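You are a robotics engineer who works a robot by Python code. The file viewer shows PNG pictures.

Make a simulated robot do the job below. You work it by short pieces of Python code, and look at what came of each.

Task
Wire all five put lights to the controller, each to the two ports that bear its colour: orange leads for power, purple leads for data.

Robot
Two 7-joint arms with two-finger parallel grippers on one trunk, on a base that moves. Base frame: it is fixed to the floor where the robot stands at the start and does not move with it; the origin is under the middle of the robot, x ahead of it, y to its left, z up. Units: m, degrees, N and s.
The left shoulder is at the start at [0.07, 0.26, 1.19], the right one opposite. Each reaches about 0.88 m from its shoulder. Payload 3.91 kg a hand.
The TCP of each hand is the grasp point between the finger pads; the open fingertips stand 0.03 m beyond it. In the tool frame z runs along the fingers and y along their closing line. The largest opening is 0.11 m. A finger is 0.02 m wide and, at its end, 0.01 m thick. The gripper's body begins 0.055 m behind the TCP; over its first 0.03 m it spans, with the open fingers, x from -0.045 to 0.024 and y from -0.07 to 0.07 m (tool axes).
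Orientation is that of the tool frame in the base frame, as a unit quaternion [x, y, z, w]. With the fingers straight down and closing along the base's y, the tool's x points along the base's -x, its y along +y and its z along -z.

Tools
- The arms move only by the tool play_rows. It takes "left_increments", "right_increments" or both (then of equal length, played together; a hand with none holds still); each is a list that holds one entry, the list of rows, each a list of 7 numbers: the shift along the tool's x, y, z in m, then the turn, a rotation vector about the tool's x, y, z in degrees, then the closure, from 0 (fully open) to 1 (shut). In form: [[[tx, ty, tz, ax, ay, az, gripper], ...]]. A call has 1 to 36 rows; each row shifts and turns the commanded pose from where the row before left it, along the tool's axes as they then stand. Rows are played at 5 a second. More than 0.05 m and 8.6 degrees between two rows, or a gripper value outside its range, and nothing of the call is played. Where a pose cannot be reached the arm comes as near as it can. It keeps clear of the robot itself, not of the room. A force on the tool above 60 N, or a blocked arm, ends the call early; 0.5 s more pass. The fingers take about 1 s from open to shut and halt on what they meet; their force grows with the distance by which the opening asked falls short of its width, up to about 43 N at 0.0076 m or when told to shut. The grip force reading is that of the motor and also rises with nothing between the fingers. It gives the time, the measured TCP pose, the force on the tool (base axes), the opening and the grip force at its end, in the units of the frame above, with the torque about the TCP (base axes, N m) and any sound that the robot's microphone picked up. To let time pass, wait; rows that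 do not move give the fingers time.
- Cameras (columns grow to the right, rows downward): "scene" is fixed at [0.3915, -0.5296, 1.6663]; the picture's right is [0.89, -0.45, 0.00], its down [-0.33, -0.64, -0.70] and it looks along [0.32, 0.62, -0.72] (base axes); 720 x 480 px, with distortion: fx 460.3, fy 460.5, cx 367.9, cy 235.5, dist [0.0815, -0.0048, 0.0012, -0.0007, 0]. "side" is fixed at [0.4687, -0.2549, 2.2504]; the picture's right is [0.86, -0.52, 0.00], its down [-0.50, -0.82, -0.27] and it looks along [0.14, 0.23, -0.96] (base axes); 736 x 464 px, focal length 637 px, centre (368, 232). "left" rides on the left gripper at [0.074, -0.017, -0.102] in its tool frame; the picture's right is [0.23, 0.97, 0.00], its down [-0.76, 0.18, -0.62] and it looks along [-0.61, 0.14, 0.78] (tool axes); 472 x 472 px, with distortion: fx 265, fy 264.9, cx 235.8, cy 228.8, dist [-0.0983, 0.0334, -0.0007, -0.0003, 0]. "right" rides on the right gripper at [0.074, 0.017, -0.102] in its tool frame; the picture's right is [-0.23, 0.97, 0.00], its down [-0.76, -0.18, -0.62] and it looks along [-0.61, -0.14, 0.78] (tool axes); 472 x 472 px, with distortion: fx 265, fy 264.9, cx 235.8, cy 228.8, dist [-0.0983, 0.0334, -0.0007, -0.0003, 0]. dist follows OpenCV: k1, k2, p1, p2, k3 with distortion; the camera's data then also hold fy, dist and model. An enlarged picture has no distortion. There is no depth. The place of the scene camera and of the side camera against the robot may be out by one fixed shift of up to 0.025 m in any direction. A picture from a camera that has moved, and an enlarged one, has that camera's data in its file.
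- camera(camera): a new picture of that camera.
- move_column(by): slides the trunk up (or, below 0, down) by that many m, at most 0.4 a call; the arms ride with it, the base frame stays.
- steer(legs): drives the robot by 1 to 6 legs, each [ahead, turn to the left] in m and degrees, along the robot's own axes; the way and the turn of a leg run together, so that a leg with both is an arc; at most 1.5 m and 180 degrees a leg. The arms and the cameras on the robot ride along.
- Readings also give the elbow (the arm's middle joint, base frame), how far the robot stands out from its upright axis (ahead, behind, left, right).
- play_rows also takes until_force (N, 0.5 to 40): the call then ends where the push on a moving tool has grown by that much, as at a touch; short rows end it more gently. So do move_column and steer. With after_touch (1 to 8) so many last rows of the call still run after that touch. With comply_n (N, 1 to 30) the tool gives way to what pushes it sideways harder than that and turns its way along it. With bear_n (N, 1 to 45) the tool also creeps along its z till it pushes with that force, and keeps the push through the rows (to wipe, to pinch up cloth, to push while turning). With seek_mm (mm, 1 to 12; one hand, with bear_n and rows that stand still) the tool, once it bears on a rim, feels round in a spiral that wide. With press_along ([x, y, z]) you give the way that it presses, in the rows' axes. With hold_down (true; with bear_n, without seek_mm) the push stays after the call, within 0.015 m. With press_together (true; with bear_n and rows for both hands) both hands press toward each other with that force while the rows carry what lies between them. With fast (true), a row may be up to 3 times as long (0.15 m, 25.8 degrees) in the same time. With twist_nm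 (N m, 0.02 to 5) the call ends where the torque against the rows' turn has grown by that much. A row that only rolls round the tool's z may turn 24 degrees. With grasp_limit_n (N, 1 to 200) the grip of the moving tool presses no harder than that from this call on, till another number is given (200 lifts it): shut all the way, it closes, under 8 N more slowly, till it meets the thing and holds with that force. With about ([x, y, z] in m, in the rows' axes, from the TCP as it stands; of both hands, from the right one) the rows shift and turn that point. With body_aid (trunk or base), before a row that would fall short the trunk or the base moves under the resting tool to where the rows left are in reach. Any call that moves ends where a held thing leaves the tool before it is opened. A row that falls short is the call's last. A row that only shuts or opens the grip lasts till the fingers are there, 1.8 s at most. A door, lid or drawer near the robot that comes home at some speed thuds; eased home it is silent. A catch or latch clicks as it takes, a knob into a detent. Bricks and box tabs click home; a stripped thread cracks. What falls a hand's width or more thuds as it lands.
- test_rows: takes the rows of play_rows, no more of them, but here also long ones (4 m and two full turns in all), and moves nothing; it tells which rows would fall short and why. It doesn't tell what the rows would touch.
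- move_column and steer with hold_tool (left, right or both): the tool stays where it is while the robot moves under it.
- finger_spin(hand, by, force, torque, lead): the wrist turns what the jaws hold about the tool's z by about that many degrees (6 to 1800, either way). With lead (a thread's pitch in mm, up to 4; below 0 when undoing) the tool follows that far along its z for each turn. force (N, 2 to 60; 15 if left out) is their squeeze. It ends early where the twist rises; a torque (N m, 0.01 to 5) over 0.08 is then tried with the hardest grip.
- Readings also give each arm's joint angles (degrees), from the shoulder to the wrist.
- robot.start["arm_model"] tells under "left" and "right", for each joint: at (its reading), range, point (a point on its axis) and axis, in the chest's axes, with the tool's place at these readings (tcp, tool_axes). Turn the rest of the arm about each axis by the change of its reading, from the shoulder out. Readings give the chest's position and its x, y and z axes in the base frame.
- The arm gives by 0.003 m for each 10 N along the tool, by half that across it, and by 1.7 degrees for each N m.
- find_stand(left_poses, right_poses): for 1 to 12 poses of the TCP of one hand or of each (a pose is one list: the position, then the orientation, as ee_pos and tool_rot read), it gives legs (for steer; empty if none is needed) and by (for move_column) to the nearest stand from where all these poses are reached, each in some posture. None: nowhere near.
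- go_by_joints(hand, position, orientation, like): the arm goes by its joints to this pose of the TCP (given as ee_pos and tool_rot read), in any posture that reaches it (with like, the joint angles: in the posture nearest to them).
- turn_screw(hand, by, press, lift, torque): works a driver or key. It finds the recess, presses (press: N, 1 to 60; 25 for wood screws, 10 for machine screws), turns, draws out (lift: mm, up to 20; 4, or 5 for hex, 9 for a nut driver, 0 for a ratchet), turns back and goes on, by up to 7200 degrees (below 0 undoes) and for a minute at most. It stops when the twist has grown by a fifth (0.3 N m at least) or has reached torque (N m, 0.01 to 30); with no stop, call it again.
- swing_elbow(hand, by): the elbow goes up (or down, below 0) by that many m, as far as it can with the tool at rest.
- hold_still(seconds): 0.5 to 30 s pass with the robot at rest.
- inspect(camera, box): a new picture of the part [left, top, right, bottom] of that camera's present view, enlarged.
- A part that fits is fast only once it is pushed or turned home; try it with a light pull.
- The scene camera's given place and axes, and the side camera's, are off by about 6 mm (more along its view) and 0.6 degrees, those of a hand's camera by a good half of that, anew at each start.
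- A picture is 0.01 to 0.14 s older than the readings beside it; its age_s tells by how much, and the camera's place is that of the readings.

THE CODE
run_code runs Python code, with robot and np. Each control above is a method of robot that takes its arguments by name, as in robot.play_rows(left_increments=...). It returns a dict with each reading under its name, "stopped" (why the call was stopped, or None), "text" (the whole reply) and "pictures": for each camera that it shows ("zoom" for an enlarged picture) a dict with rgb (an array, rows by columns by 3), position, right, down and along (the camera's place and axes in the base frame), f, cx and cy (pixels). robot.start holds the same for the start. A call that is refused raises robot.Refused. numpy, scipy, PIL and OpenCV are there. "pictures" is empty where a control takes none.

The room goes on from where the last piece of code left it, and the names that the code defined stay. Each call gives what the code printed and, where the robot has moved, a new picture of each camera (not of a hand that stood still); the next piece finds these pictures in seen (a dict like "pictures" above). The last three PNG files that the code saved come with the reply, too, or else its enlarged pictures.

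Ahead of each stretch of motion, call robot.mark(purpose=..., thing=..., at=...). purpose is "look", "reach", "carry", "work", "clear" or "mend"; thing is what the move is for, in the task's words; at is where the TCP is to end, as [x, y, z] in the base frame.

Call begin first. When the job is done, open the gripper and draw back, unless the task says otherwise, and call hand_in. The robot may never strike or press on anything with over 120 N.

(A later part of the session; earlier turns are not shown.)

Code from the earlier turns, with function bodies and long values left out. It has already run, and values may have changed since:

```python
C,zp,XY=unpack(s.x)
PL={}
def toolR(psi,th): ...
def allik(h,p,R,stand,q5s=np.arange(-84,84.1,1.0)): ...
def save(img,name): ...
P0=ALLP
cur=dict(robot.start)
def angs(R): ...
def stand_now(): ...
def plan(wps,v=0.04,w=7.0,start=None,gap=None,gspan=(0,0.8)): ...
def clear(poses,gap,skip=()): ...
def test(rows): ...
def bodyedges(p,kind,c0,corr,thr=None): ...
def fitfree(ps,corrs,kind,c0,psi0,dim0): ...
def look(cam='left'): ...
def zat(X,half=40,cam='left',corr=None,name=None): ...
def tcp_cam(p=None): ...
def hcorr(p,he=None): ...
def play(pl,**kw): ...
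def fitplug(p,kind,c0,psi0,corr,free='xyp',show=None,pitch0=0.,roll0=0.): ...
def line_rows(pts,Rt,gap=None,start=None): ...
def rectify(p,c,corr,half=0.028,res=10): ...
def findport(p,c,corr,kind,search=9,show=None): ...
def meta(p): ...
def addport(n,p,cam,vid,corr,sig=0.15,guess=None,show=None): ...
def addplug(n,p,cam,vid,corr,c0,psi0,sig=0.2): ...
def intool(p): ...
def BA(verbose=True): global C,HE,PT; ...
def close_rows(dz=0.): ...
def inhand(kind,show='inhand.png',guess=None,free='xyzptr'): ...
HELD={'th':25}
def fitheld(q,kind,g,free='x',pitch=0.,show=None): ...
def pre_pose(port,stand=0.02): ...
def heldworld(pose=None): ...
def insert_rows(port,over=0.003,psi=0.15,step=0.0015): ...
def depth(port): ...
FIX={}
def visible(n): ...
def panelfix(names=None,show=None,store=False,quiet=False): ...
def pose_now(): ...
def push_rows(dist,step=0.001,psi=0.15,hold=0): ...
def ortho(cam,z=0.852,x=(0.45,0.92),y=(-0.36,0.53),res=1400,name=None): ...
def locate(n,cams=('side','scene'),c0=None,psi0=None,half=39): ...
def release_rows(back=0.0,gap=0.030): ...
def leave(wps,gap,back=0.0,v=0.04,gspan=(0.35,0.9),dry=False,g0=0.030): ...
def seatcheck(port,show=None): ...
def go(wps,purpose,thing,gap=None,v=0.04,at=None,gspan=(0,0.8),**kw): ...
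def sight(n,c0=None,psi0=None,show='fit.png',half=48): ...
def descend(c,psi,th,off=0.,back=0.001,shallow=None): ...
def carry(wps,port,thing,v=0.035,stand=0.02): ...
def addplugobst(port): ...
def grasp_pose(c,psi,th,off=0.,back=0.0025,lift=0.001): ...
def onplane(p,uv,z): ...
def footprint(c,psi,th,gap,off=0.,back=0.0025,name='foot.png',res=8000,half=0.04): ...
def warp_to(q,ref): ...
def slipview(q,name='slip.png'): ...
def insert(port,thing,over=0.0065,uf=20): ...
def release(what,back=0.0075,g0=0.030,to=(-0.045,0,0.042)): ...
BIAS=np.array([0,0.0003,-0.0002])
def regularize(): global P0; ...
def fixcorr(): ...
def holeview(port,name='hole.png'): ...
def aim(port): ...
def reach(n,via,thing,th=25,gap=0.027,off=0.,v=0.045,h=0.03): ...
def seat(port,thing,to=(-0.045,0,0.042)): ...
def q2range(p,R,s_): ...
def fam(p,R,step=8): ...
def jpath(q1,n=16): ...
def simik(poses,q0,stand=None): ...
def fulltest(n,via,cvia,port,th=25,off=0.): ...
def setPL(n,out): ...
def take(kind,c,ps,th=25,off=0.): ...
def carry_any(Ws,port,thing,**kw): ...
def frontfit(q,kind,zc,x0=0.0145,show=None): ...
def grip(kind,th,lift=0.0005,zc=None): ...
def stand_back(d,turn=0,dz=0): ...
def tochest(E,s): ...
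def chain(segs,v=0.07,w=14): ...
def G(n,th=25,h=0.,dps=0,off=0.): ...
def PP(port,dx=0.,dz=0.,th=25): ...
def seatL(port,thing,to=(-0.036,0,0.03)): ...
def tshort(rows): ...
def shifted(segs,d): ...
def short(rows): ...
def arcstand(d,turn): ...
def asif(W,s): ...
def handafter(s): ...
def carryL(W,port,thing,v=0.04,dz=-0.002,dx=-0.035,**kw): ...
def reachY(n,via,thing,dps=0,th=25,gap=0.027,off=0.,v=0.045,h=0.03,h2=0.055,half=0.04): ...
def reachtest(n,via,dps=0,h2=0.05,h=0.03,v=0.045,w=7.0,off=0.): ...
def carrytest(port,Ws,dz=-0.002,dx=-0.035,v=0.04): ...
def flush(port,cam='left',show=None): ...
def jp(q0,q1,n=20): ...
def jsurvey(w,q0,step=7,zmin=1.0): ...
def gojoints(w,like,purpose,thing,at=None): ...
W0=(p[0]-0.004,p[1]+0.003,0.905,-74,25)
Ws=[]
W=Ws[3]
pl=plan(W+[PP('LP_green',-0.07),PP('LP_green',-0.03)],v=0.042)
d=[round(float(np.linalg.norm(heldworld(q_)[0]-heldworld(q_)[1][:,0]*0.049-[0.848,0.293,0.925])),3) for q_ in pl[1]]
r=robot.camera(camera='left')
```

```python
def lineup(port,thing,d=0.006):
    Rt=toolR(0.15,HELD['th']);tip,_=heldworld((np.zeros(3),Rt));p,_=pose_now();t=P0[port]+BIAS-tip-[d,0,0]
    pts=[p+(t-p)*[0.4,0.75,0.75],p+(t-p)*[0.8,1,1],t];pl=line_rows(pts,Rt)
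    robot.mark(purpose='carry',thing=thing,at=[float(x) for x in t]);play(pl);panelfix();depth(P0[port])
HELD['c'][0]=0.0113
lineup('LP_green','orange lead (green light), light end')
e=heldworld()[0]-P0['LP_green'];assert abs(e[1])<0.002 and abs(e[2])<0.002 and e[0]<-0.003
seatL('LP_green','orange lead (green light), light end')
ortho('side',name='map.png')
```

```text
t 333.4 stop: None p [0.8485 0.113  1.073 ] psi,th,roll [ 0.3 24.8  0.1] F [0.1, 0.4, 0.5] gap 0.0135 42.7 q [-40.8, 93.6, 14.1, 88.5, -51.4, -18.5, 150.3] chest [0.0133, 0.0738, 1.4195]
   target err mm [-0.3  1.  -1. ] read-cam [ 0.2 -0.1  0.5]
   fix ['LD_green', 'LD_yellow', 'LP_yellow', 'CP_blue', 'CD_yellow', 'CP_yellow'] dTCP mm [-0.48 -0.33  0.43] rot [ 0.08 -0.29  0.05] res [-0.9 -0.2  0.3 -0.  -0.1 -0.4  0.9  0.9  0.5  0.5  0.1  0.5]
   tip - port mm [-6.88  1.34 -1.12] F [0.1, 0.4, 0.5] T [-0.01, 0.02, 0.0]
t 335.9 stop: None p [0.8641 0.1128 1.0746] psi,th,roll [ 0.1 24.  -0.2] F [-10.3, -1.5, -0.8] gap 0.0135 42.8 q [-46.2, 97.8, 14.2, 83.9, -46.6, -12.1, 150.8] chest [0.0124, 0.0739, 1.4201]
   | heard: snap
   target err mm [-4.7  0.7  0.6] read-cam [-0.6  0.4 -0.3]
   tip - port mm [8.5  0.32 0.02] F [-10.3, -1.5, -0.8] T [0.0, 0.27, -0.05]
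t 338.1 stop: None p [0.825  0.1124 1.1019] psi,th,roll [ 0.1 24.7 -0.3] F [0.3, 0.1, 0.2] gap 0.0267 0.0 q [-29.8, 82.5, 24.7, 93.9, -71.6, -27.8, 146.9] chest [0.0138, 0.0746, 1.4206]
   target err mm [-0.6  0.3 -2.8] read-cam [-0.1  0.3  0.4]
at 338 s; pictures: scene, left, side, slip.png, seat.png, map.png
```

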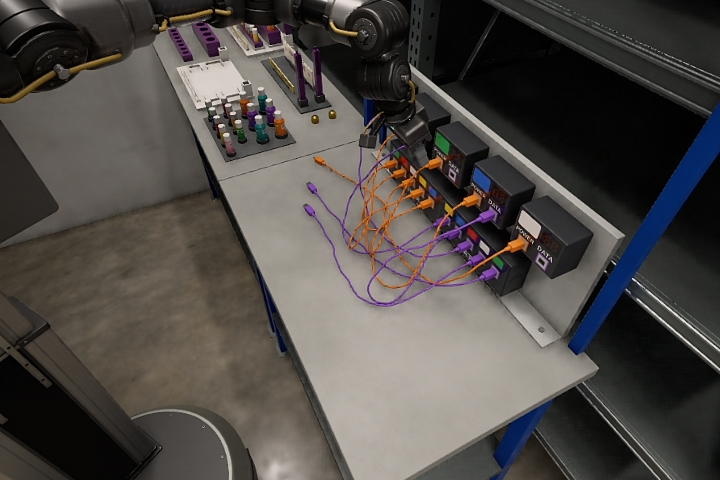

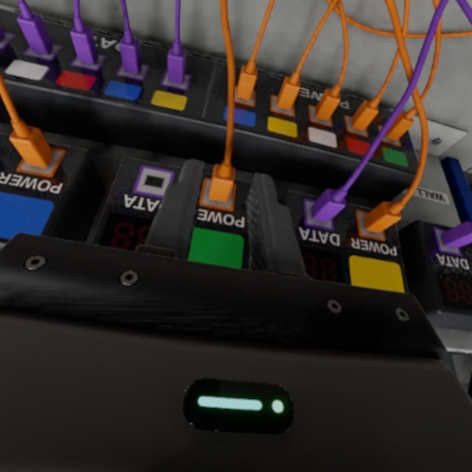

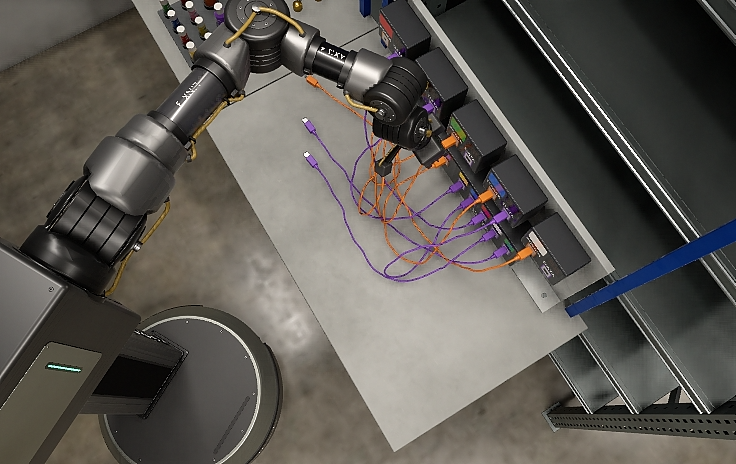

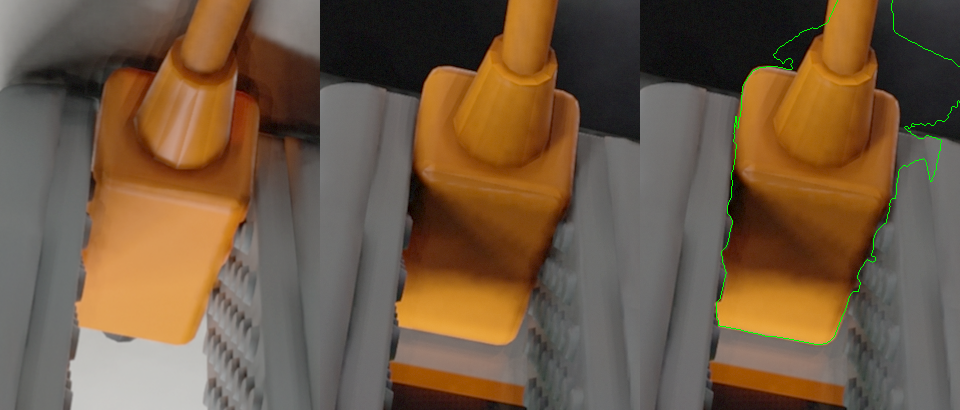

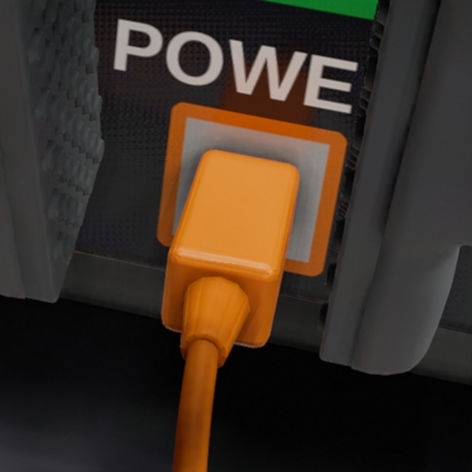

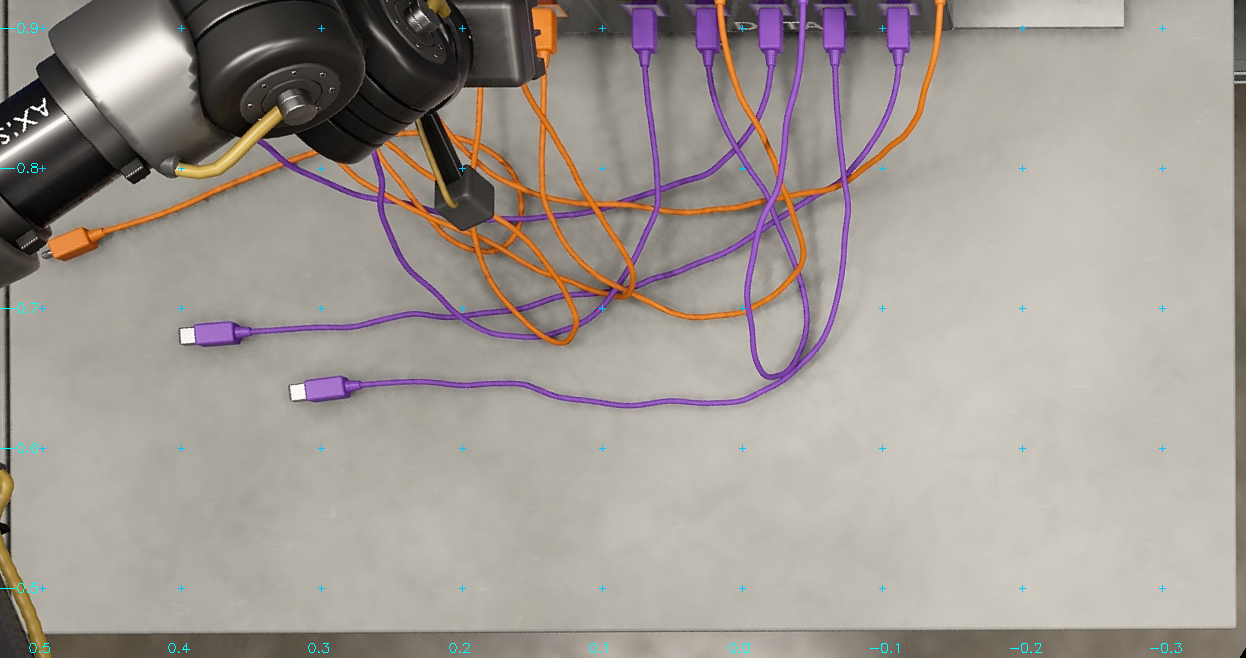

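```python
o=locate('P3L');setPL('P3L',o);print(PL['P3L'])
for via in ([(0.76,0.13,1.105,0,25),(0.66,0.25,1.06,5,25)],):
    print(short(plan(via,v=0.045)[0]))
print('rows only:',reachtest('P3L',[(0.76,0.14,1.105,0,25),(0.65,0.27,1.02,10,25),(0.635,0.29,0.94,50,25)],-15,h2=0.04))
go(via,'reach','purple lead (white light), light end',gap=0.031,at=G('P3L',25,0,-13)[:3],v=0.045)
q0=np.array(cur['left_joint angles']);w=G('P3L',25,0.04,-13)
pT,RT=np.array(w[:3]),toolR(w[3],w[4]);o=allik('left',pT,RT,stand_now());o=o[(o[:,5]<-90)&(o[:,6]>60)&(o[:,7]>6)]
s=o[np.argmin(np.abs(o[:,4]+25))];print(s[:8]);
for p,R in jp(q0,s[:7],10): print(p.round(3),np.round(angs(R),0))
print(clear(jp(q0,s[:7])[1:],0.031))
```

```text
P3L side [0.6419 0.2945 0.857 ] 97.6 0.11
   P3L scene [0.6419 0.2945 0.857 ] 98.2 0.13
(array([0.6419, 0.2945, 0.857 ]), 97.88973334766834)
OK
rows only: (17, 'row 10, 11, 12, 13, 14, 15, 16 (row 10: joint 5, 7 at its end ; short by 0.011 m and 7.0 degrees')
   clear [('fing-LP_green', 0.0323), ('fing-LD_yellow', 0.0547)]
t 340.1 stop: None p [0.6584 0.2509 1.0637] psi,th,roll [ 5.3 25.   0.1] F [-0.6, -0.2, 0.2] gap 0.0307 0.0 q [-62.8, 50.9, 60.0, 125.7, -81.3, -41.0, 151.3] chest [0.0147, 0.0745, 1.4178]
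   target err mm [-1.6  0.9  3.7] read-cam [-0.7  0.3  0. ]
[ -14.1835   12.9723   58.4356  100.8076  -25.     -104.7044  112.2784   10.2956]
[0.658 0.252 1.064] [ 5. 25.  0.]
[0.691 0.252 1.068] [12. 33. -5.]
[0.717 0.261 1.071] [19. 38. -9.]
[0.734 0.276 1.07 ] [ 27.  42. -13.]
[0.742 0.294 1.061] [ 36.  44. -16.]
[0.739 0.311 1.044] [ 47.  43. -17.]
[0.726 0.32  1.019] [ 58.  40. -16.]
[0.704 0.32  0.988] [ 68.  36. -13.]
[0.675 0.307 0.954] [77. 30. -8.]
[0.641 0.279 0.922] [85. 25. -0.]
[('fing-table', 0.0399), ('fing-LD_red', 0.072), ('fing-LP_yellow', 0.0754), ('fing-LD_yellow', 0.0983)]
at 340 s; pictures: scene, left, side, 1377_zoom.png, 1379_zoom.png
```

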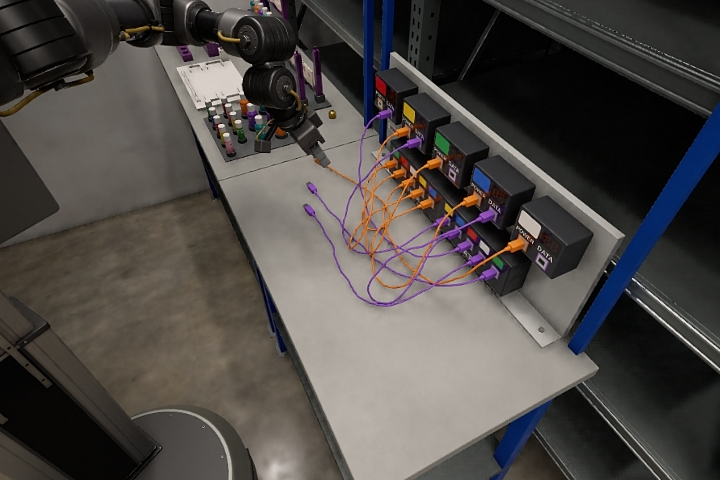

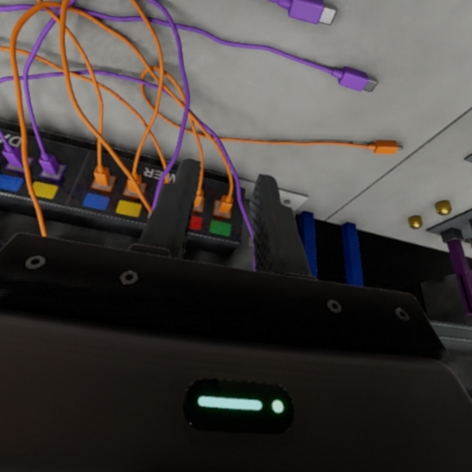

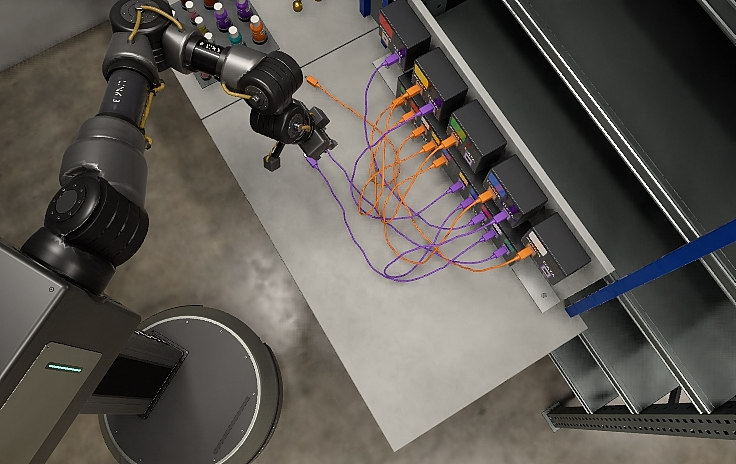

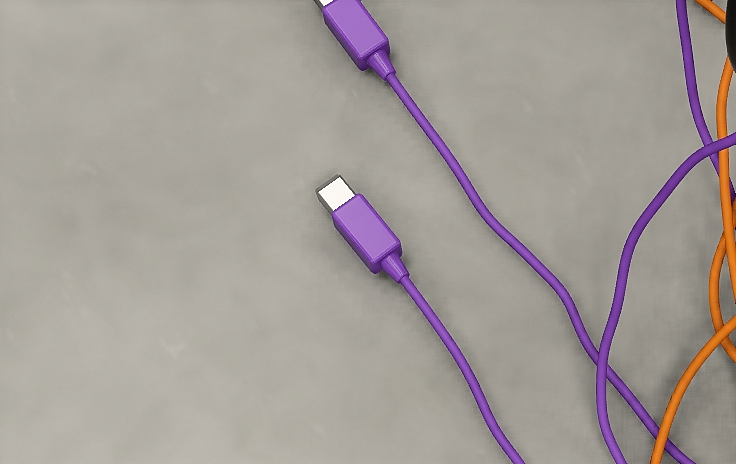

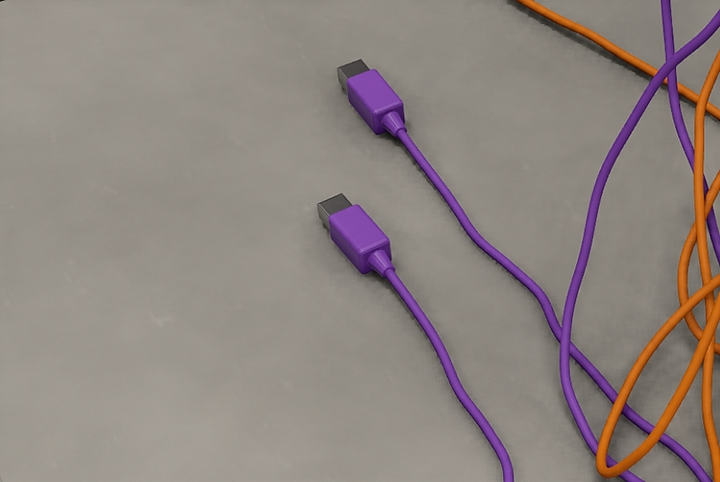

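```python
r=gojoints(w,s[:7],'reach','purple lead (white light), light end',at=G('P3L',25,0,-13)[:3])
s1,s2=sight('P3L',show=None);c=s1[0];ps=(s1[1][0]+s2[1][0])/2-12;footprint(c,ps,25,0.031,half=0.05,res=6400)
```

```text
t 342.6 stop: None p [0.641  0.2801 0.9217] psi,th,roll [84.7 25.  -0.1] F [-0.1, 0.1, 0.2] gap 0.0307 0.0 q [-15.0, 13.2, 57.3, 100.8, -22.1, -104.2, 111.0] chest [0.015, 0.0759, 1.4189]
   sight P3L [0.642  0.2948 0.857 ] 97.8 0.07 | free z [0.6419 0.2925 0.859 ] 97.4 0.08
at 343 s; pictures: scene, left, side, foot.png
```

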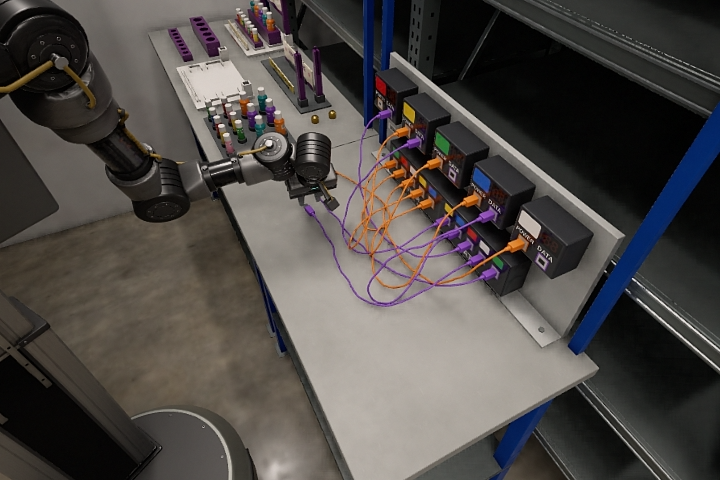

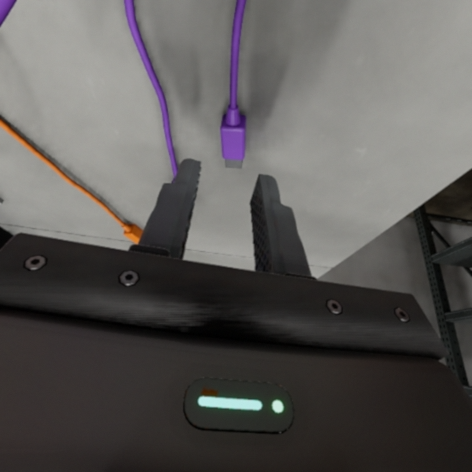

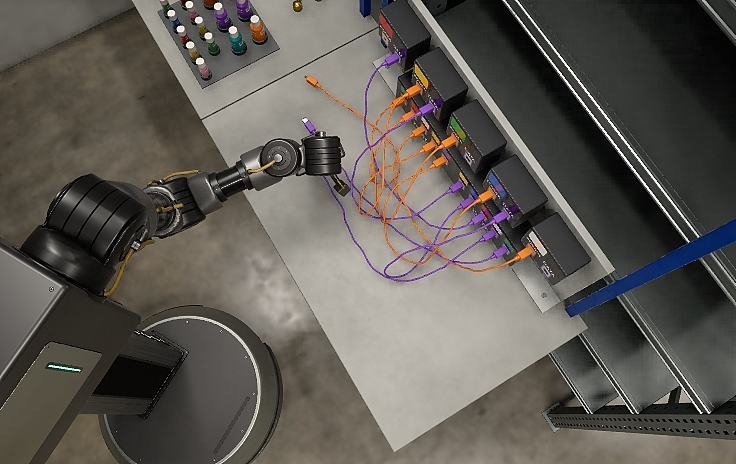

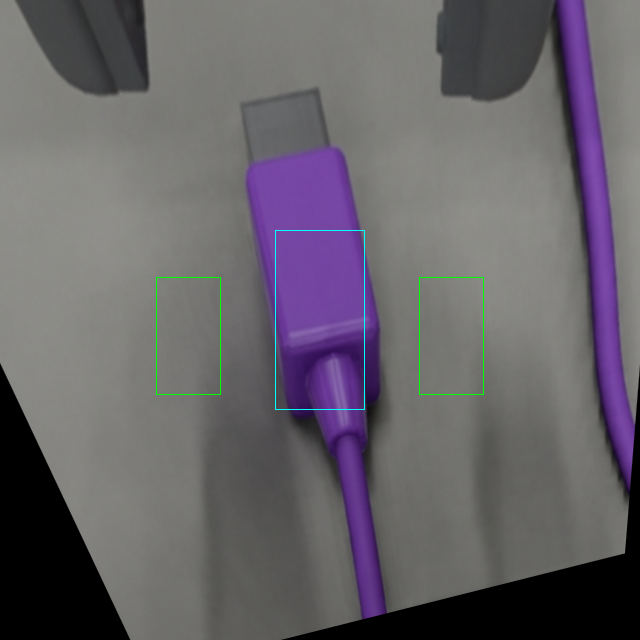

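```python
take('P',c,ps)
p,_=pose_now();W0=(p[0]-0.005,p[1]-0.005,0.925,80,25)
good=carrytest('LD_white',[[W0,(0.59,0.14,0.955,50,25),(0.58,-0.08,0.98,15,25),(0.69,-0.22,1.05,0,25)],
 [W0,(0.59,0.17,0.95,35,25),(0.58,-0.06,0.97,0,25),(0.69,-0.22,1.04,0,25)],
 [W0,(0.60,0.12,0.96,60,25),(0.59,-0.10,0.99,25,25),(0.70,-0.22,1.05,5,25)]],v=0.044)
```

```text
t 346.1 stop: stopped in row 15 (left hand): the force on the tool changed by as much as was asked; the commanded pose now lies on the row's line, as far along as the tool got p [0.6407 0.2804 0.8809] psi,th,roll [85.7 25.2 -0.1] F [0.6, 0.7, 0.4] gap 0.0307 0.1 q [-16.9, 14.8, 52.3, 93.7, -20.2, -97.6, 115.6] chest [0.0149, 0.0755, 1.4189]
   target err mm [-0.2 -0.8  3.2] read-cam [-0.4 -0.1  0.2]
   height over plan mm -0.5
t 347.3 stop: None p [0.6398 0.2812 0.8821] psi,th,roll [85.7 25.3 -0.1] F [-0.7, 0.0, 0.7] gap 0.0138 43.5 q [-17.0, 14.7, 52.4, 94.0, -20.2, -97.8, 115.5] chest [0.015, 0.0755, 1.4189]
   in hand [ 0.0132  0.     -0.0246] [ 0.   -0.08] front 0.0128 0.0 gap 0.0138
19 4 4 OK
22 4 4 OK
18 4 4 OK
at 347 s; pictures: scene, left, side, inhand.png
```

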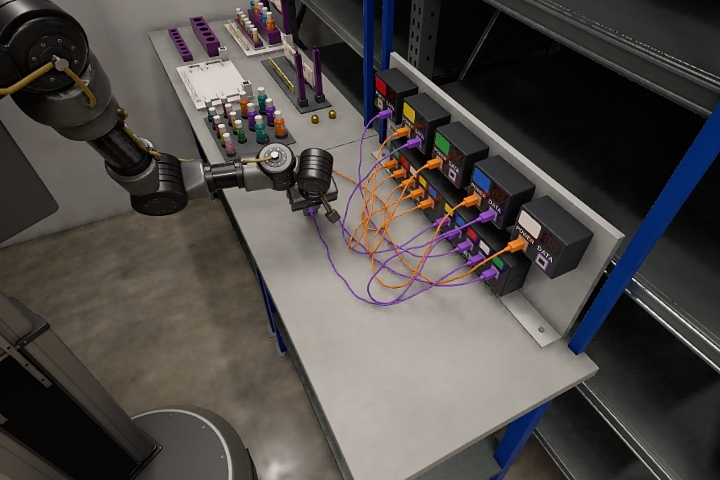

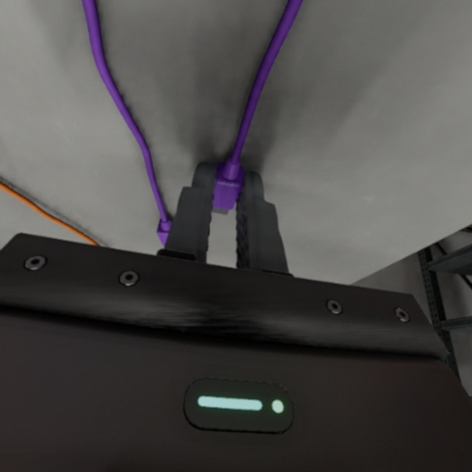

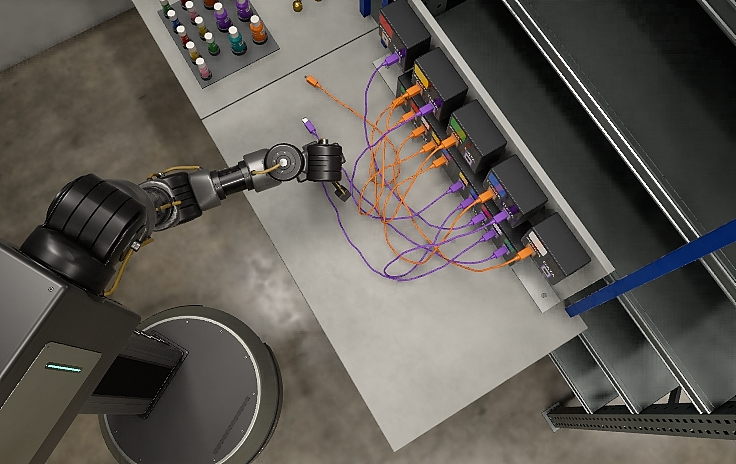

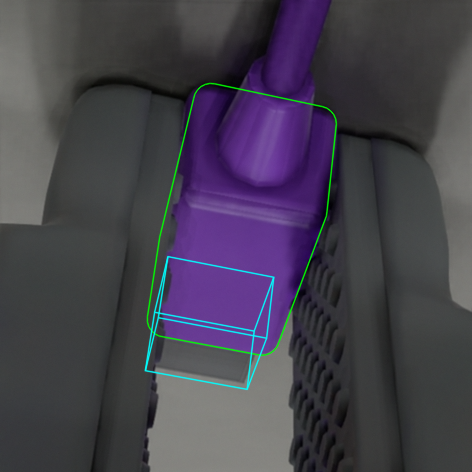

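```python
r=carryL(good[0],'LD_white','purple lead (white light), light end',v=0.044);print(cur['left_elbow'])
ortho('scene',name='map.png')
```

```text
rows 19 [('fing-LP_white', 0.0254), ('fing-lights', 0.0351), ('box-lights', 0.0501)]
t 351.6 stop: None p [ 0.8319 -0.2084  1.0737] psi,th,roll [-0.  24.9 -0.6] F [0.4, 0.0, -1.3] gap 0.0138 42.8 q [44.0, 29.0, 5.1, 59.1, -41.3, -87.4, 80.6] chest [0.015, 0.0754, 1.4191]
   target err mm [ 1.2  0.  -0.5] read-cam [ 0.6 -0.2 -0.1]
   refit (array([ 0.0132,  0.    , -0.0246]), np.float64(0.0), array([-0.02, -0.5 ])) (np.float64(0.012859240013687604), np.float64(4.326287701832576e-05)) held [ 0.0132  0.     -0.0246]
   fix ['LD_blue', 'LP_blue', 'CD_green', 'CD_red'] dTCP mm [ 0.7   0.01 -0.07] rot [ 0.1  -0.07  0.1 ] res [-0.3 -0.3  0.2 -0.2 -0.5 -0.   0.5  0.5]
   tip - port mm [-18.73   0.06  -0.44] F [0.4, 0.0, -1.3] T [0.0, -0.01, -0.04]
[0.5583, 0.0108, 1.2029]
at 352 s; pictures: scene, left, side, slip.png, map.png
```

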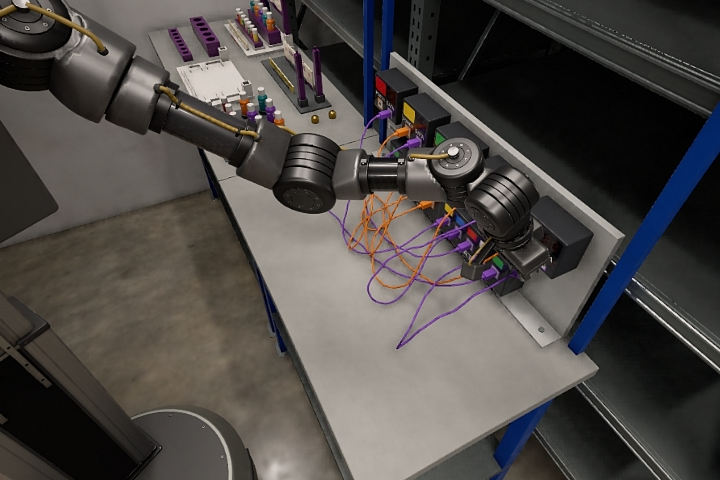

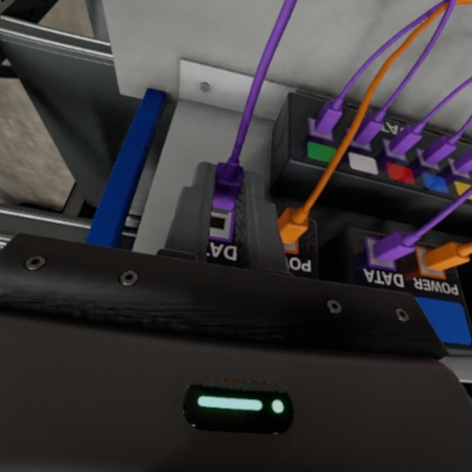

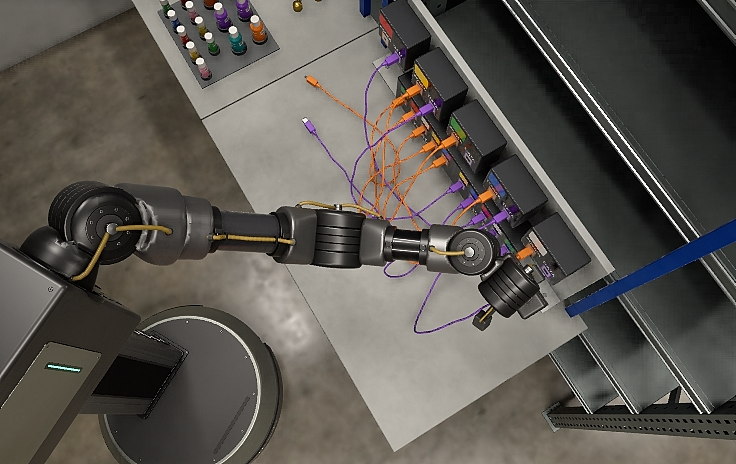

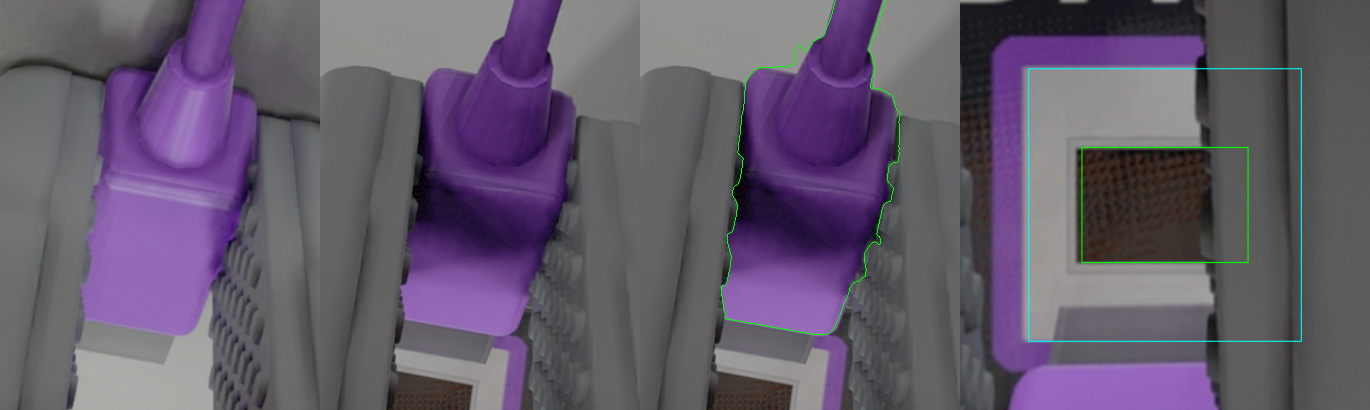

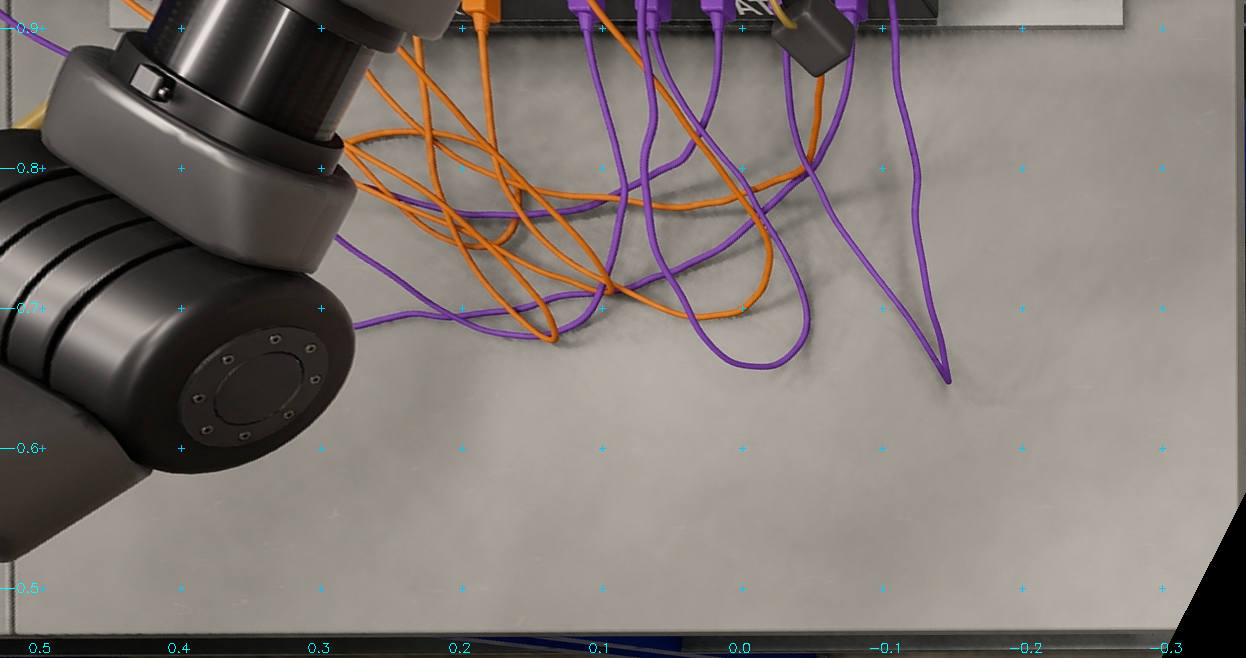

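```python
keep=P0['LD_white'].copy();P0['LD_white']=keep+[0,0.00035,0]
seatL('LD_white','purple lead (white light), light end');P0['LD_white']=keep
S=[];panelfix();flush('LD_white',show=S);flush('LP_white',show=S);save(np.hstack(S),'seat.png')
ortho('side',name='map.png')
```

```text
t 355.1 stop: None p [ 0.8613 -0.2081  1.0757] psi,th,roll [ 0.  24.4  0.2] F [-15.2, 2.0, -1.2] gap 0.0138 42.6 q [50.1, 31.8, -1.5, 47.2, -36.1, -80.5, 76.3] chest [0.01, 0.0769, 1.4191]
   | heard: snap
   target err mm [-7.4 -0.3  1.6] read-cam [ 0.  -0.6 -0.9]
   tip - port mm [10.78 -0.32  0.68] F [-15.2, 2.0, -1.2] T [0.03, 0.34, 0.09]
t 357.2 stop: None p [ 0.8253 -0.2089  1.1054] psi,th,roll [-0.  25.1 -0. ] F [-0.4, 0.6, 0.2] gap 0.0268 0.1 q [44.7, 27.1, 9.8, 63.8, -43.6, -94.2, 79.3] chest [0.0146, 0.0755, 1.4196]
   target err mm [ 1.7 -0.3  0.2] read-cam [-0.2  0.5  0.2]
   fix ['LD_white', 'LD_blue', 'LP_blue', 'CD_green', 'CD_white', 'CD_red'] dTCP mm [-0.01  1.14 -0.63] rot [ 0.   -0.18  0.12] res [-1.1 -0.6  0.4  0.1 -0.2 -0.7  0.1  0.4 -0.5 -0.1  0.5  0.3]
at 357 s; pictures: scene, left, side, slip.png, seat.png, map.png
```

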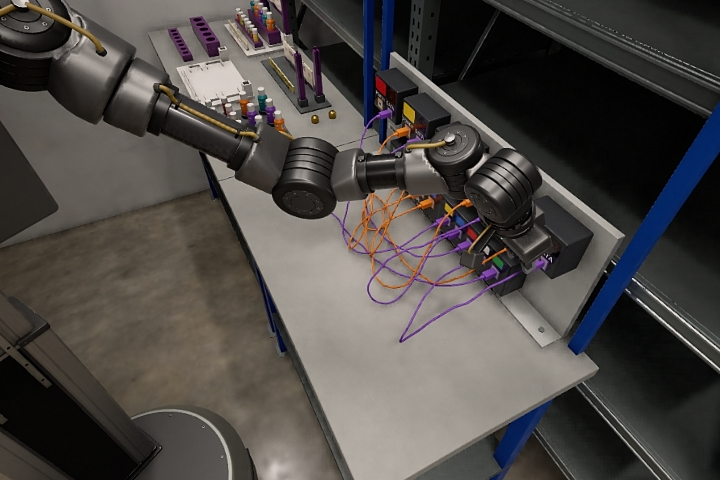

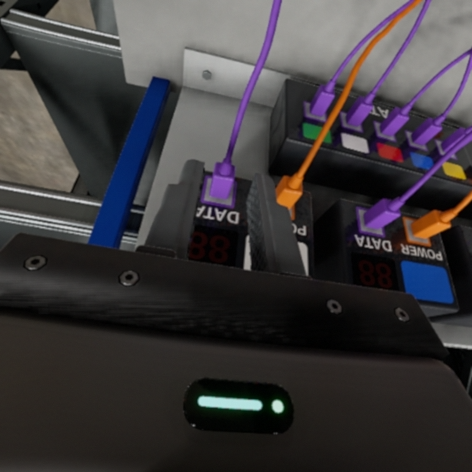

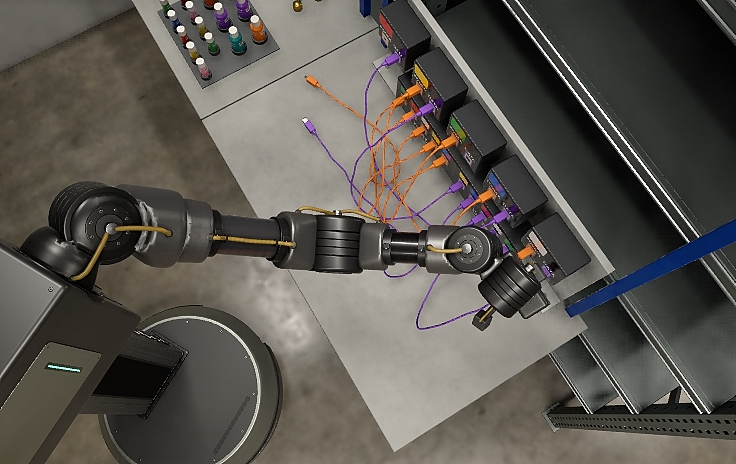

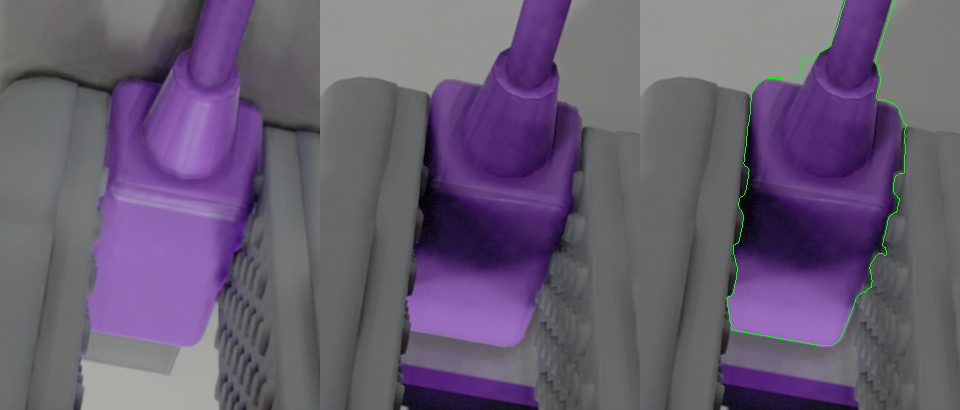

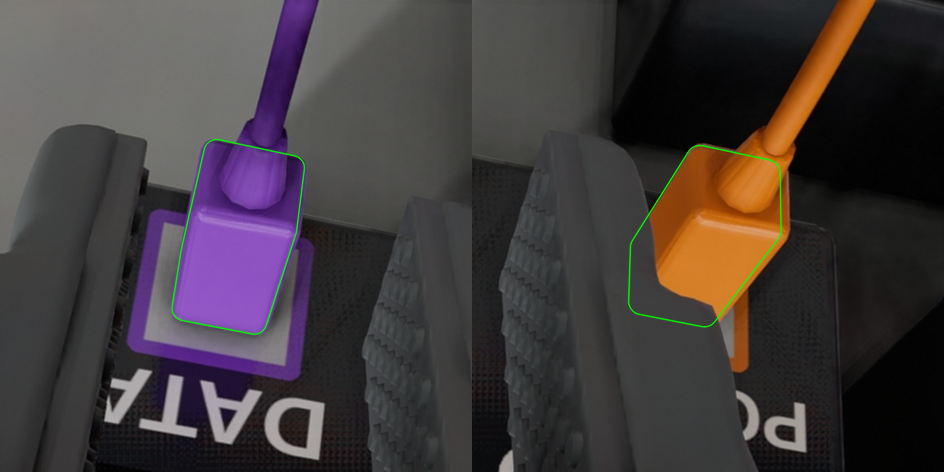

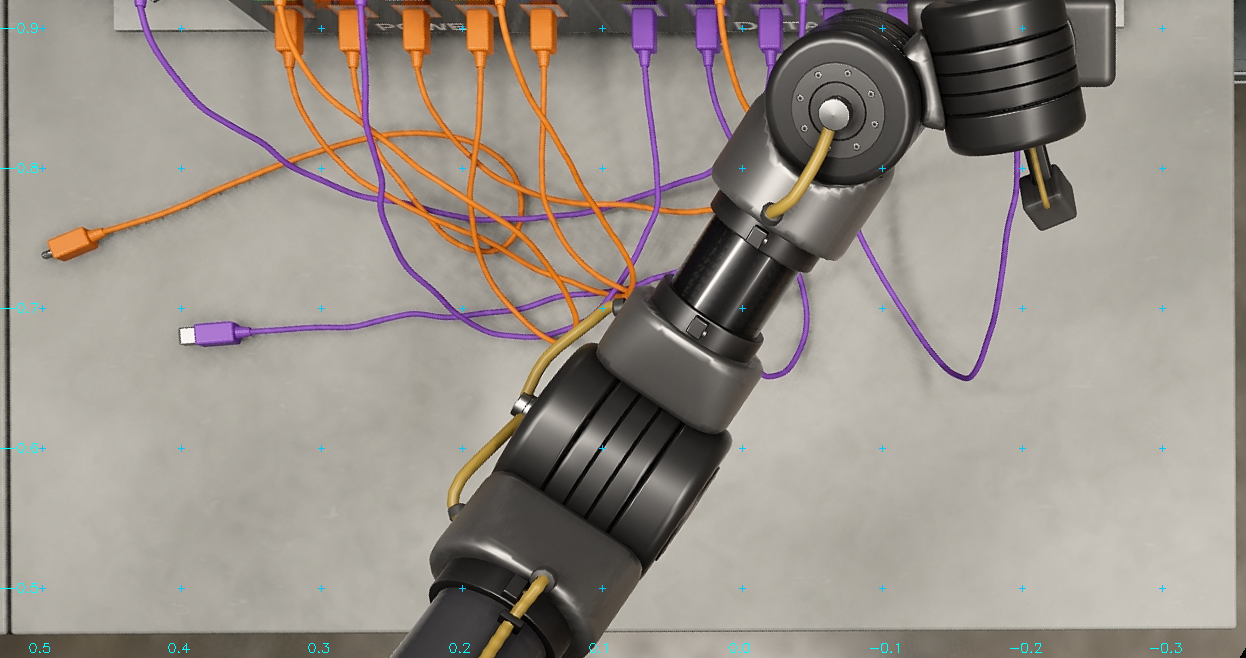

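```python
o=locate('P4L');setPL('P4L',o);print(PL['P4L'])
vias=[[(0.755,-0.19,1.105,0,25),(0.65,-0.02,1.04,15,25),(0.63,0.24,0.98,55,25)],[(0.755,-0.19,1.105,5,25),(0.66,-0.02,1.05,30,25),(0.64,0.26,0.99,70,25)],[(0.755,-0.19,1.105,0,25),(0.63,-0.02,1.02,0,25),(0.63,0.28,0.96,45,25)]]
for via in vias: print(via[1:],reachtest('P4L',via,-14,h2=0.05,v=0.046))
dps=-14
for via in vias[:2]:
  for cv in ([(0.62,0.32,0.905,75,25),(0.52,0.18,0.91,60,25),(0.54,0.05,0.95,30,25),(0.68,0.06,1.06,0,25)],):
    rows,poses,ends=chain([via+[G('P4L',25,0.04,dps),G('P4L',25,0,dps)],[G('P4L',25,0.025,dps)]+cv+[PP('LD_green',-0.06,-0.004),PP('LD_green',0.005)],[PP('LD_green',-0.04,0.03)]],v=0.06,w=10);print(ends,short(rows))
```

```text
P4L side [0.681  0.3728 0.857 ] 94.7 0.06
   P4L scene no plug body found
(array([0.681 , 0.3728, 0.857 ]), 94.74530657602364)
[(0.65, -0.02, 1.04, 15, 25), (0.63, 0.24, 0.98, 55, 25)] (17, 'OK')
[(0.66, -0.02, 1.05, 30, 25), (0.64, 0.26, 0.99, 70, 25)] (17, 'row 5, 6, 7, 8 (row 5: joint 6 at its end ; short by 0.029 m and 4.0 degrees')
[(0.63, -0.02, 1.02, 0, 25), (0.63, 0.28, 0.96, 45, 25)] (20, 'OK')
[14, 29, 32] OK
[13, 28, 31] row 4, 5, 6, 7, 8, 9, 10 (row 4: joint 6 at its end ; short by 0.043 m and 6.0 degrees
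at 357 s; pictures: scene, side, 1457_zoom.png, 1459_zoom.png
```

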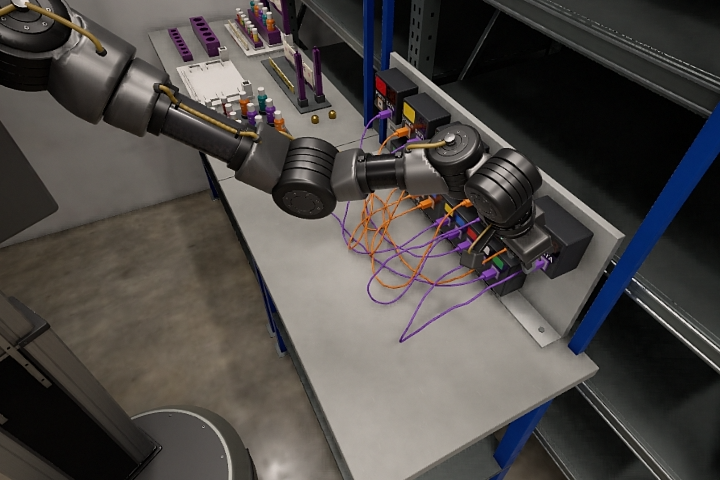

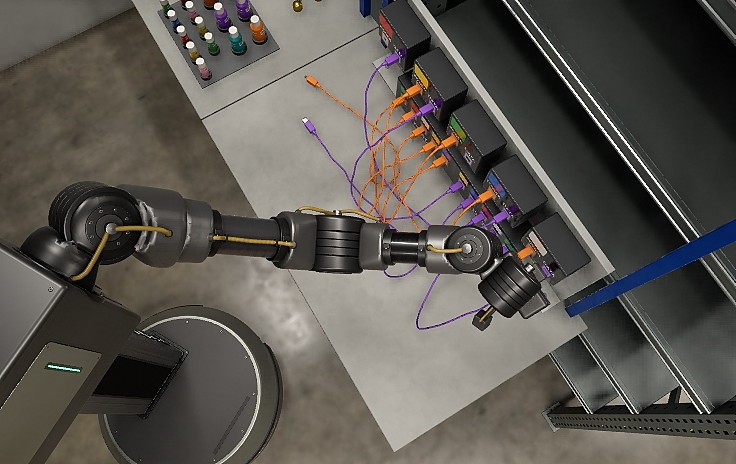

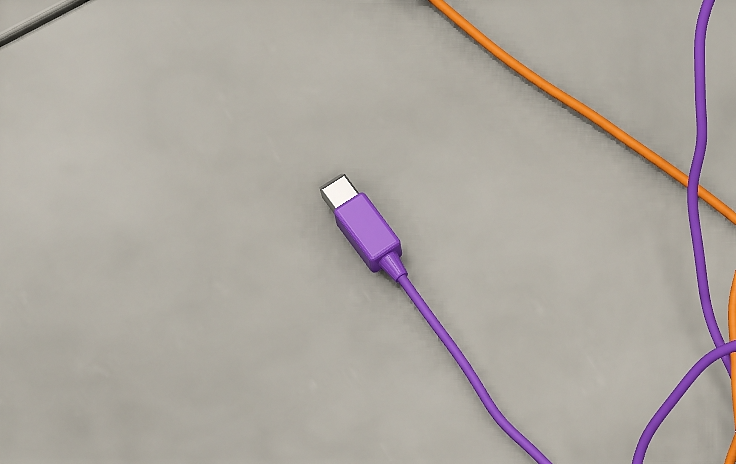

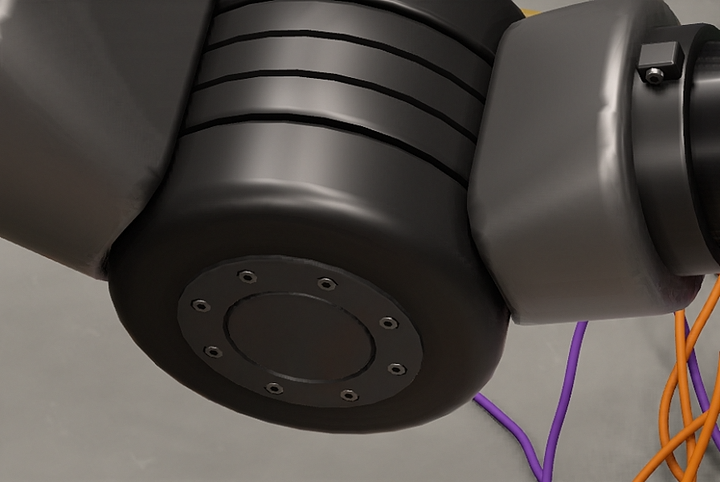

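```python
c,ps=reachY('P4L',vias[0],'purple lead (green light), light end',dps=-14,gap=0.031,h=0.03,h2=0.05,v=0.046);print(c,ps,cur['left_elbow'])
ortho('side',name='map.png')
look('scene');b=zat((0.72,0.05,0.87),120,'scene',C['scene']);save(b['rgb'],'b.png')
```

```text
clear [('fing-table', 0.0298), ('fing-LD_white', 0.0363)]
t 361.1 stop: None p [0.6759 0.3574 0.9122] psi,th,roll [81.1 24.7  0.6] F [-1.1, 0.2, 0.6] gap 0.0295 0.0 q [-17.1, 18.0, 63.7, 90.0, -14.3, -94.5, 94.0] chest [0.0147, 0.0755, 1.4193]
   target err mm [-2.6 -0.4  0.8] read-cam [ 0.1 -1.2  0.2]
   sight P4L [0.6815 0.3726 0.857 ] 95.0 0.09 | free z [0.6812 0.3701 0.8591] 94.8 0.06
[0.6815 0.3726 0.857 ] 80.90161567607959 [0.355, 0.2929, 1.0765]
at 361 s; pictures: scene, left, side, foot.png, map.png, b.png
```

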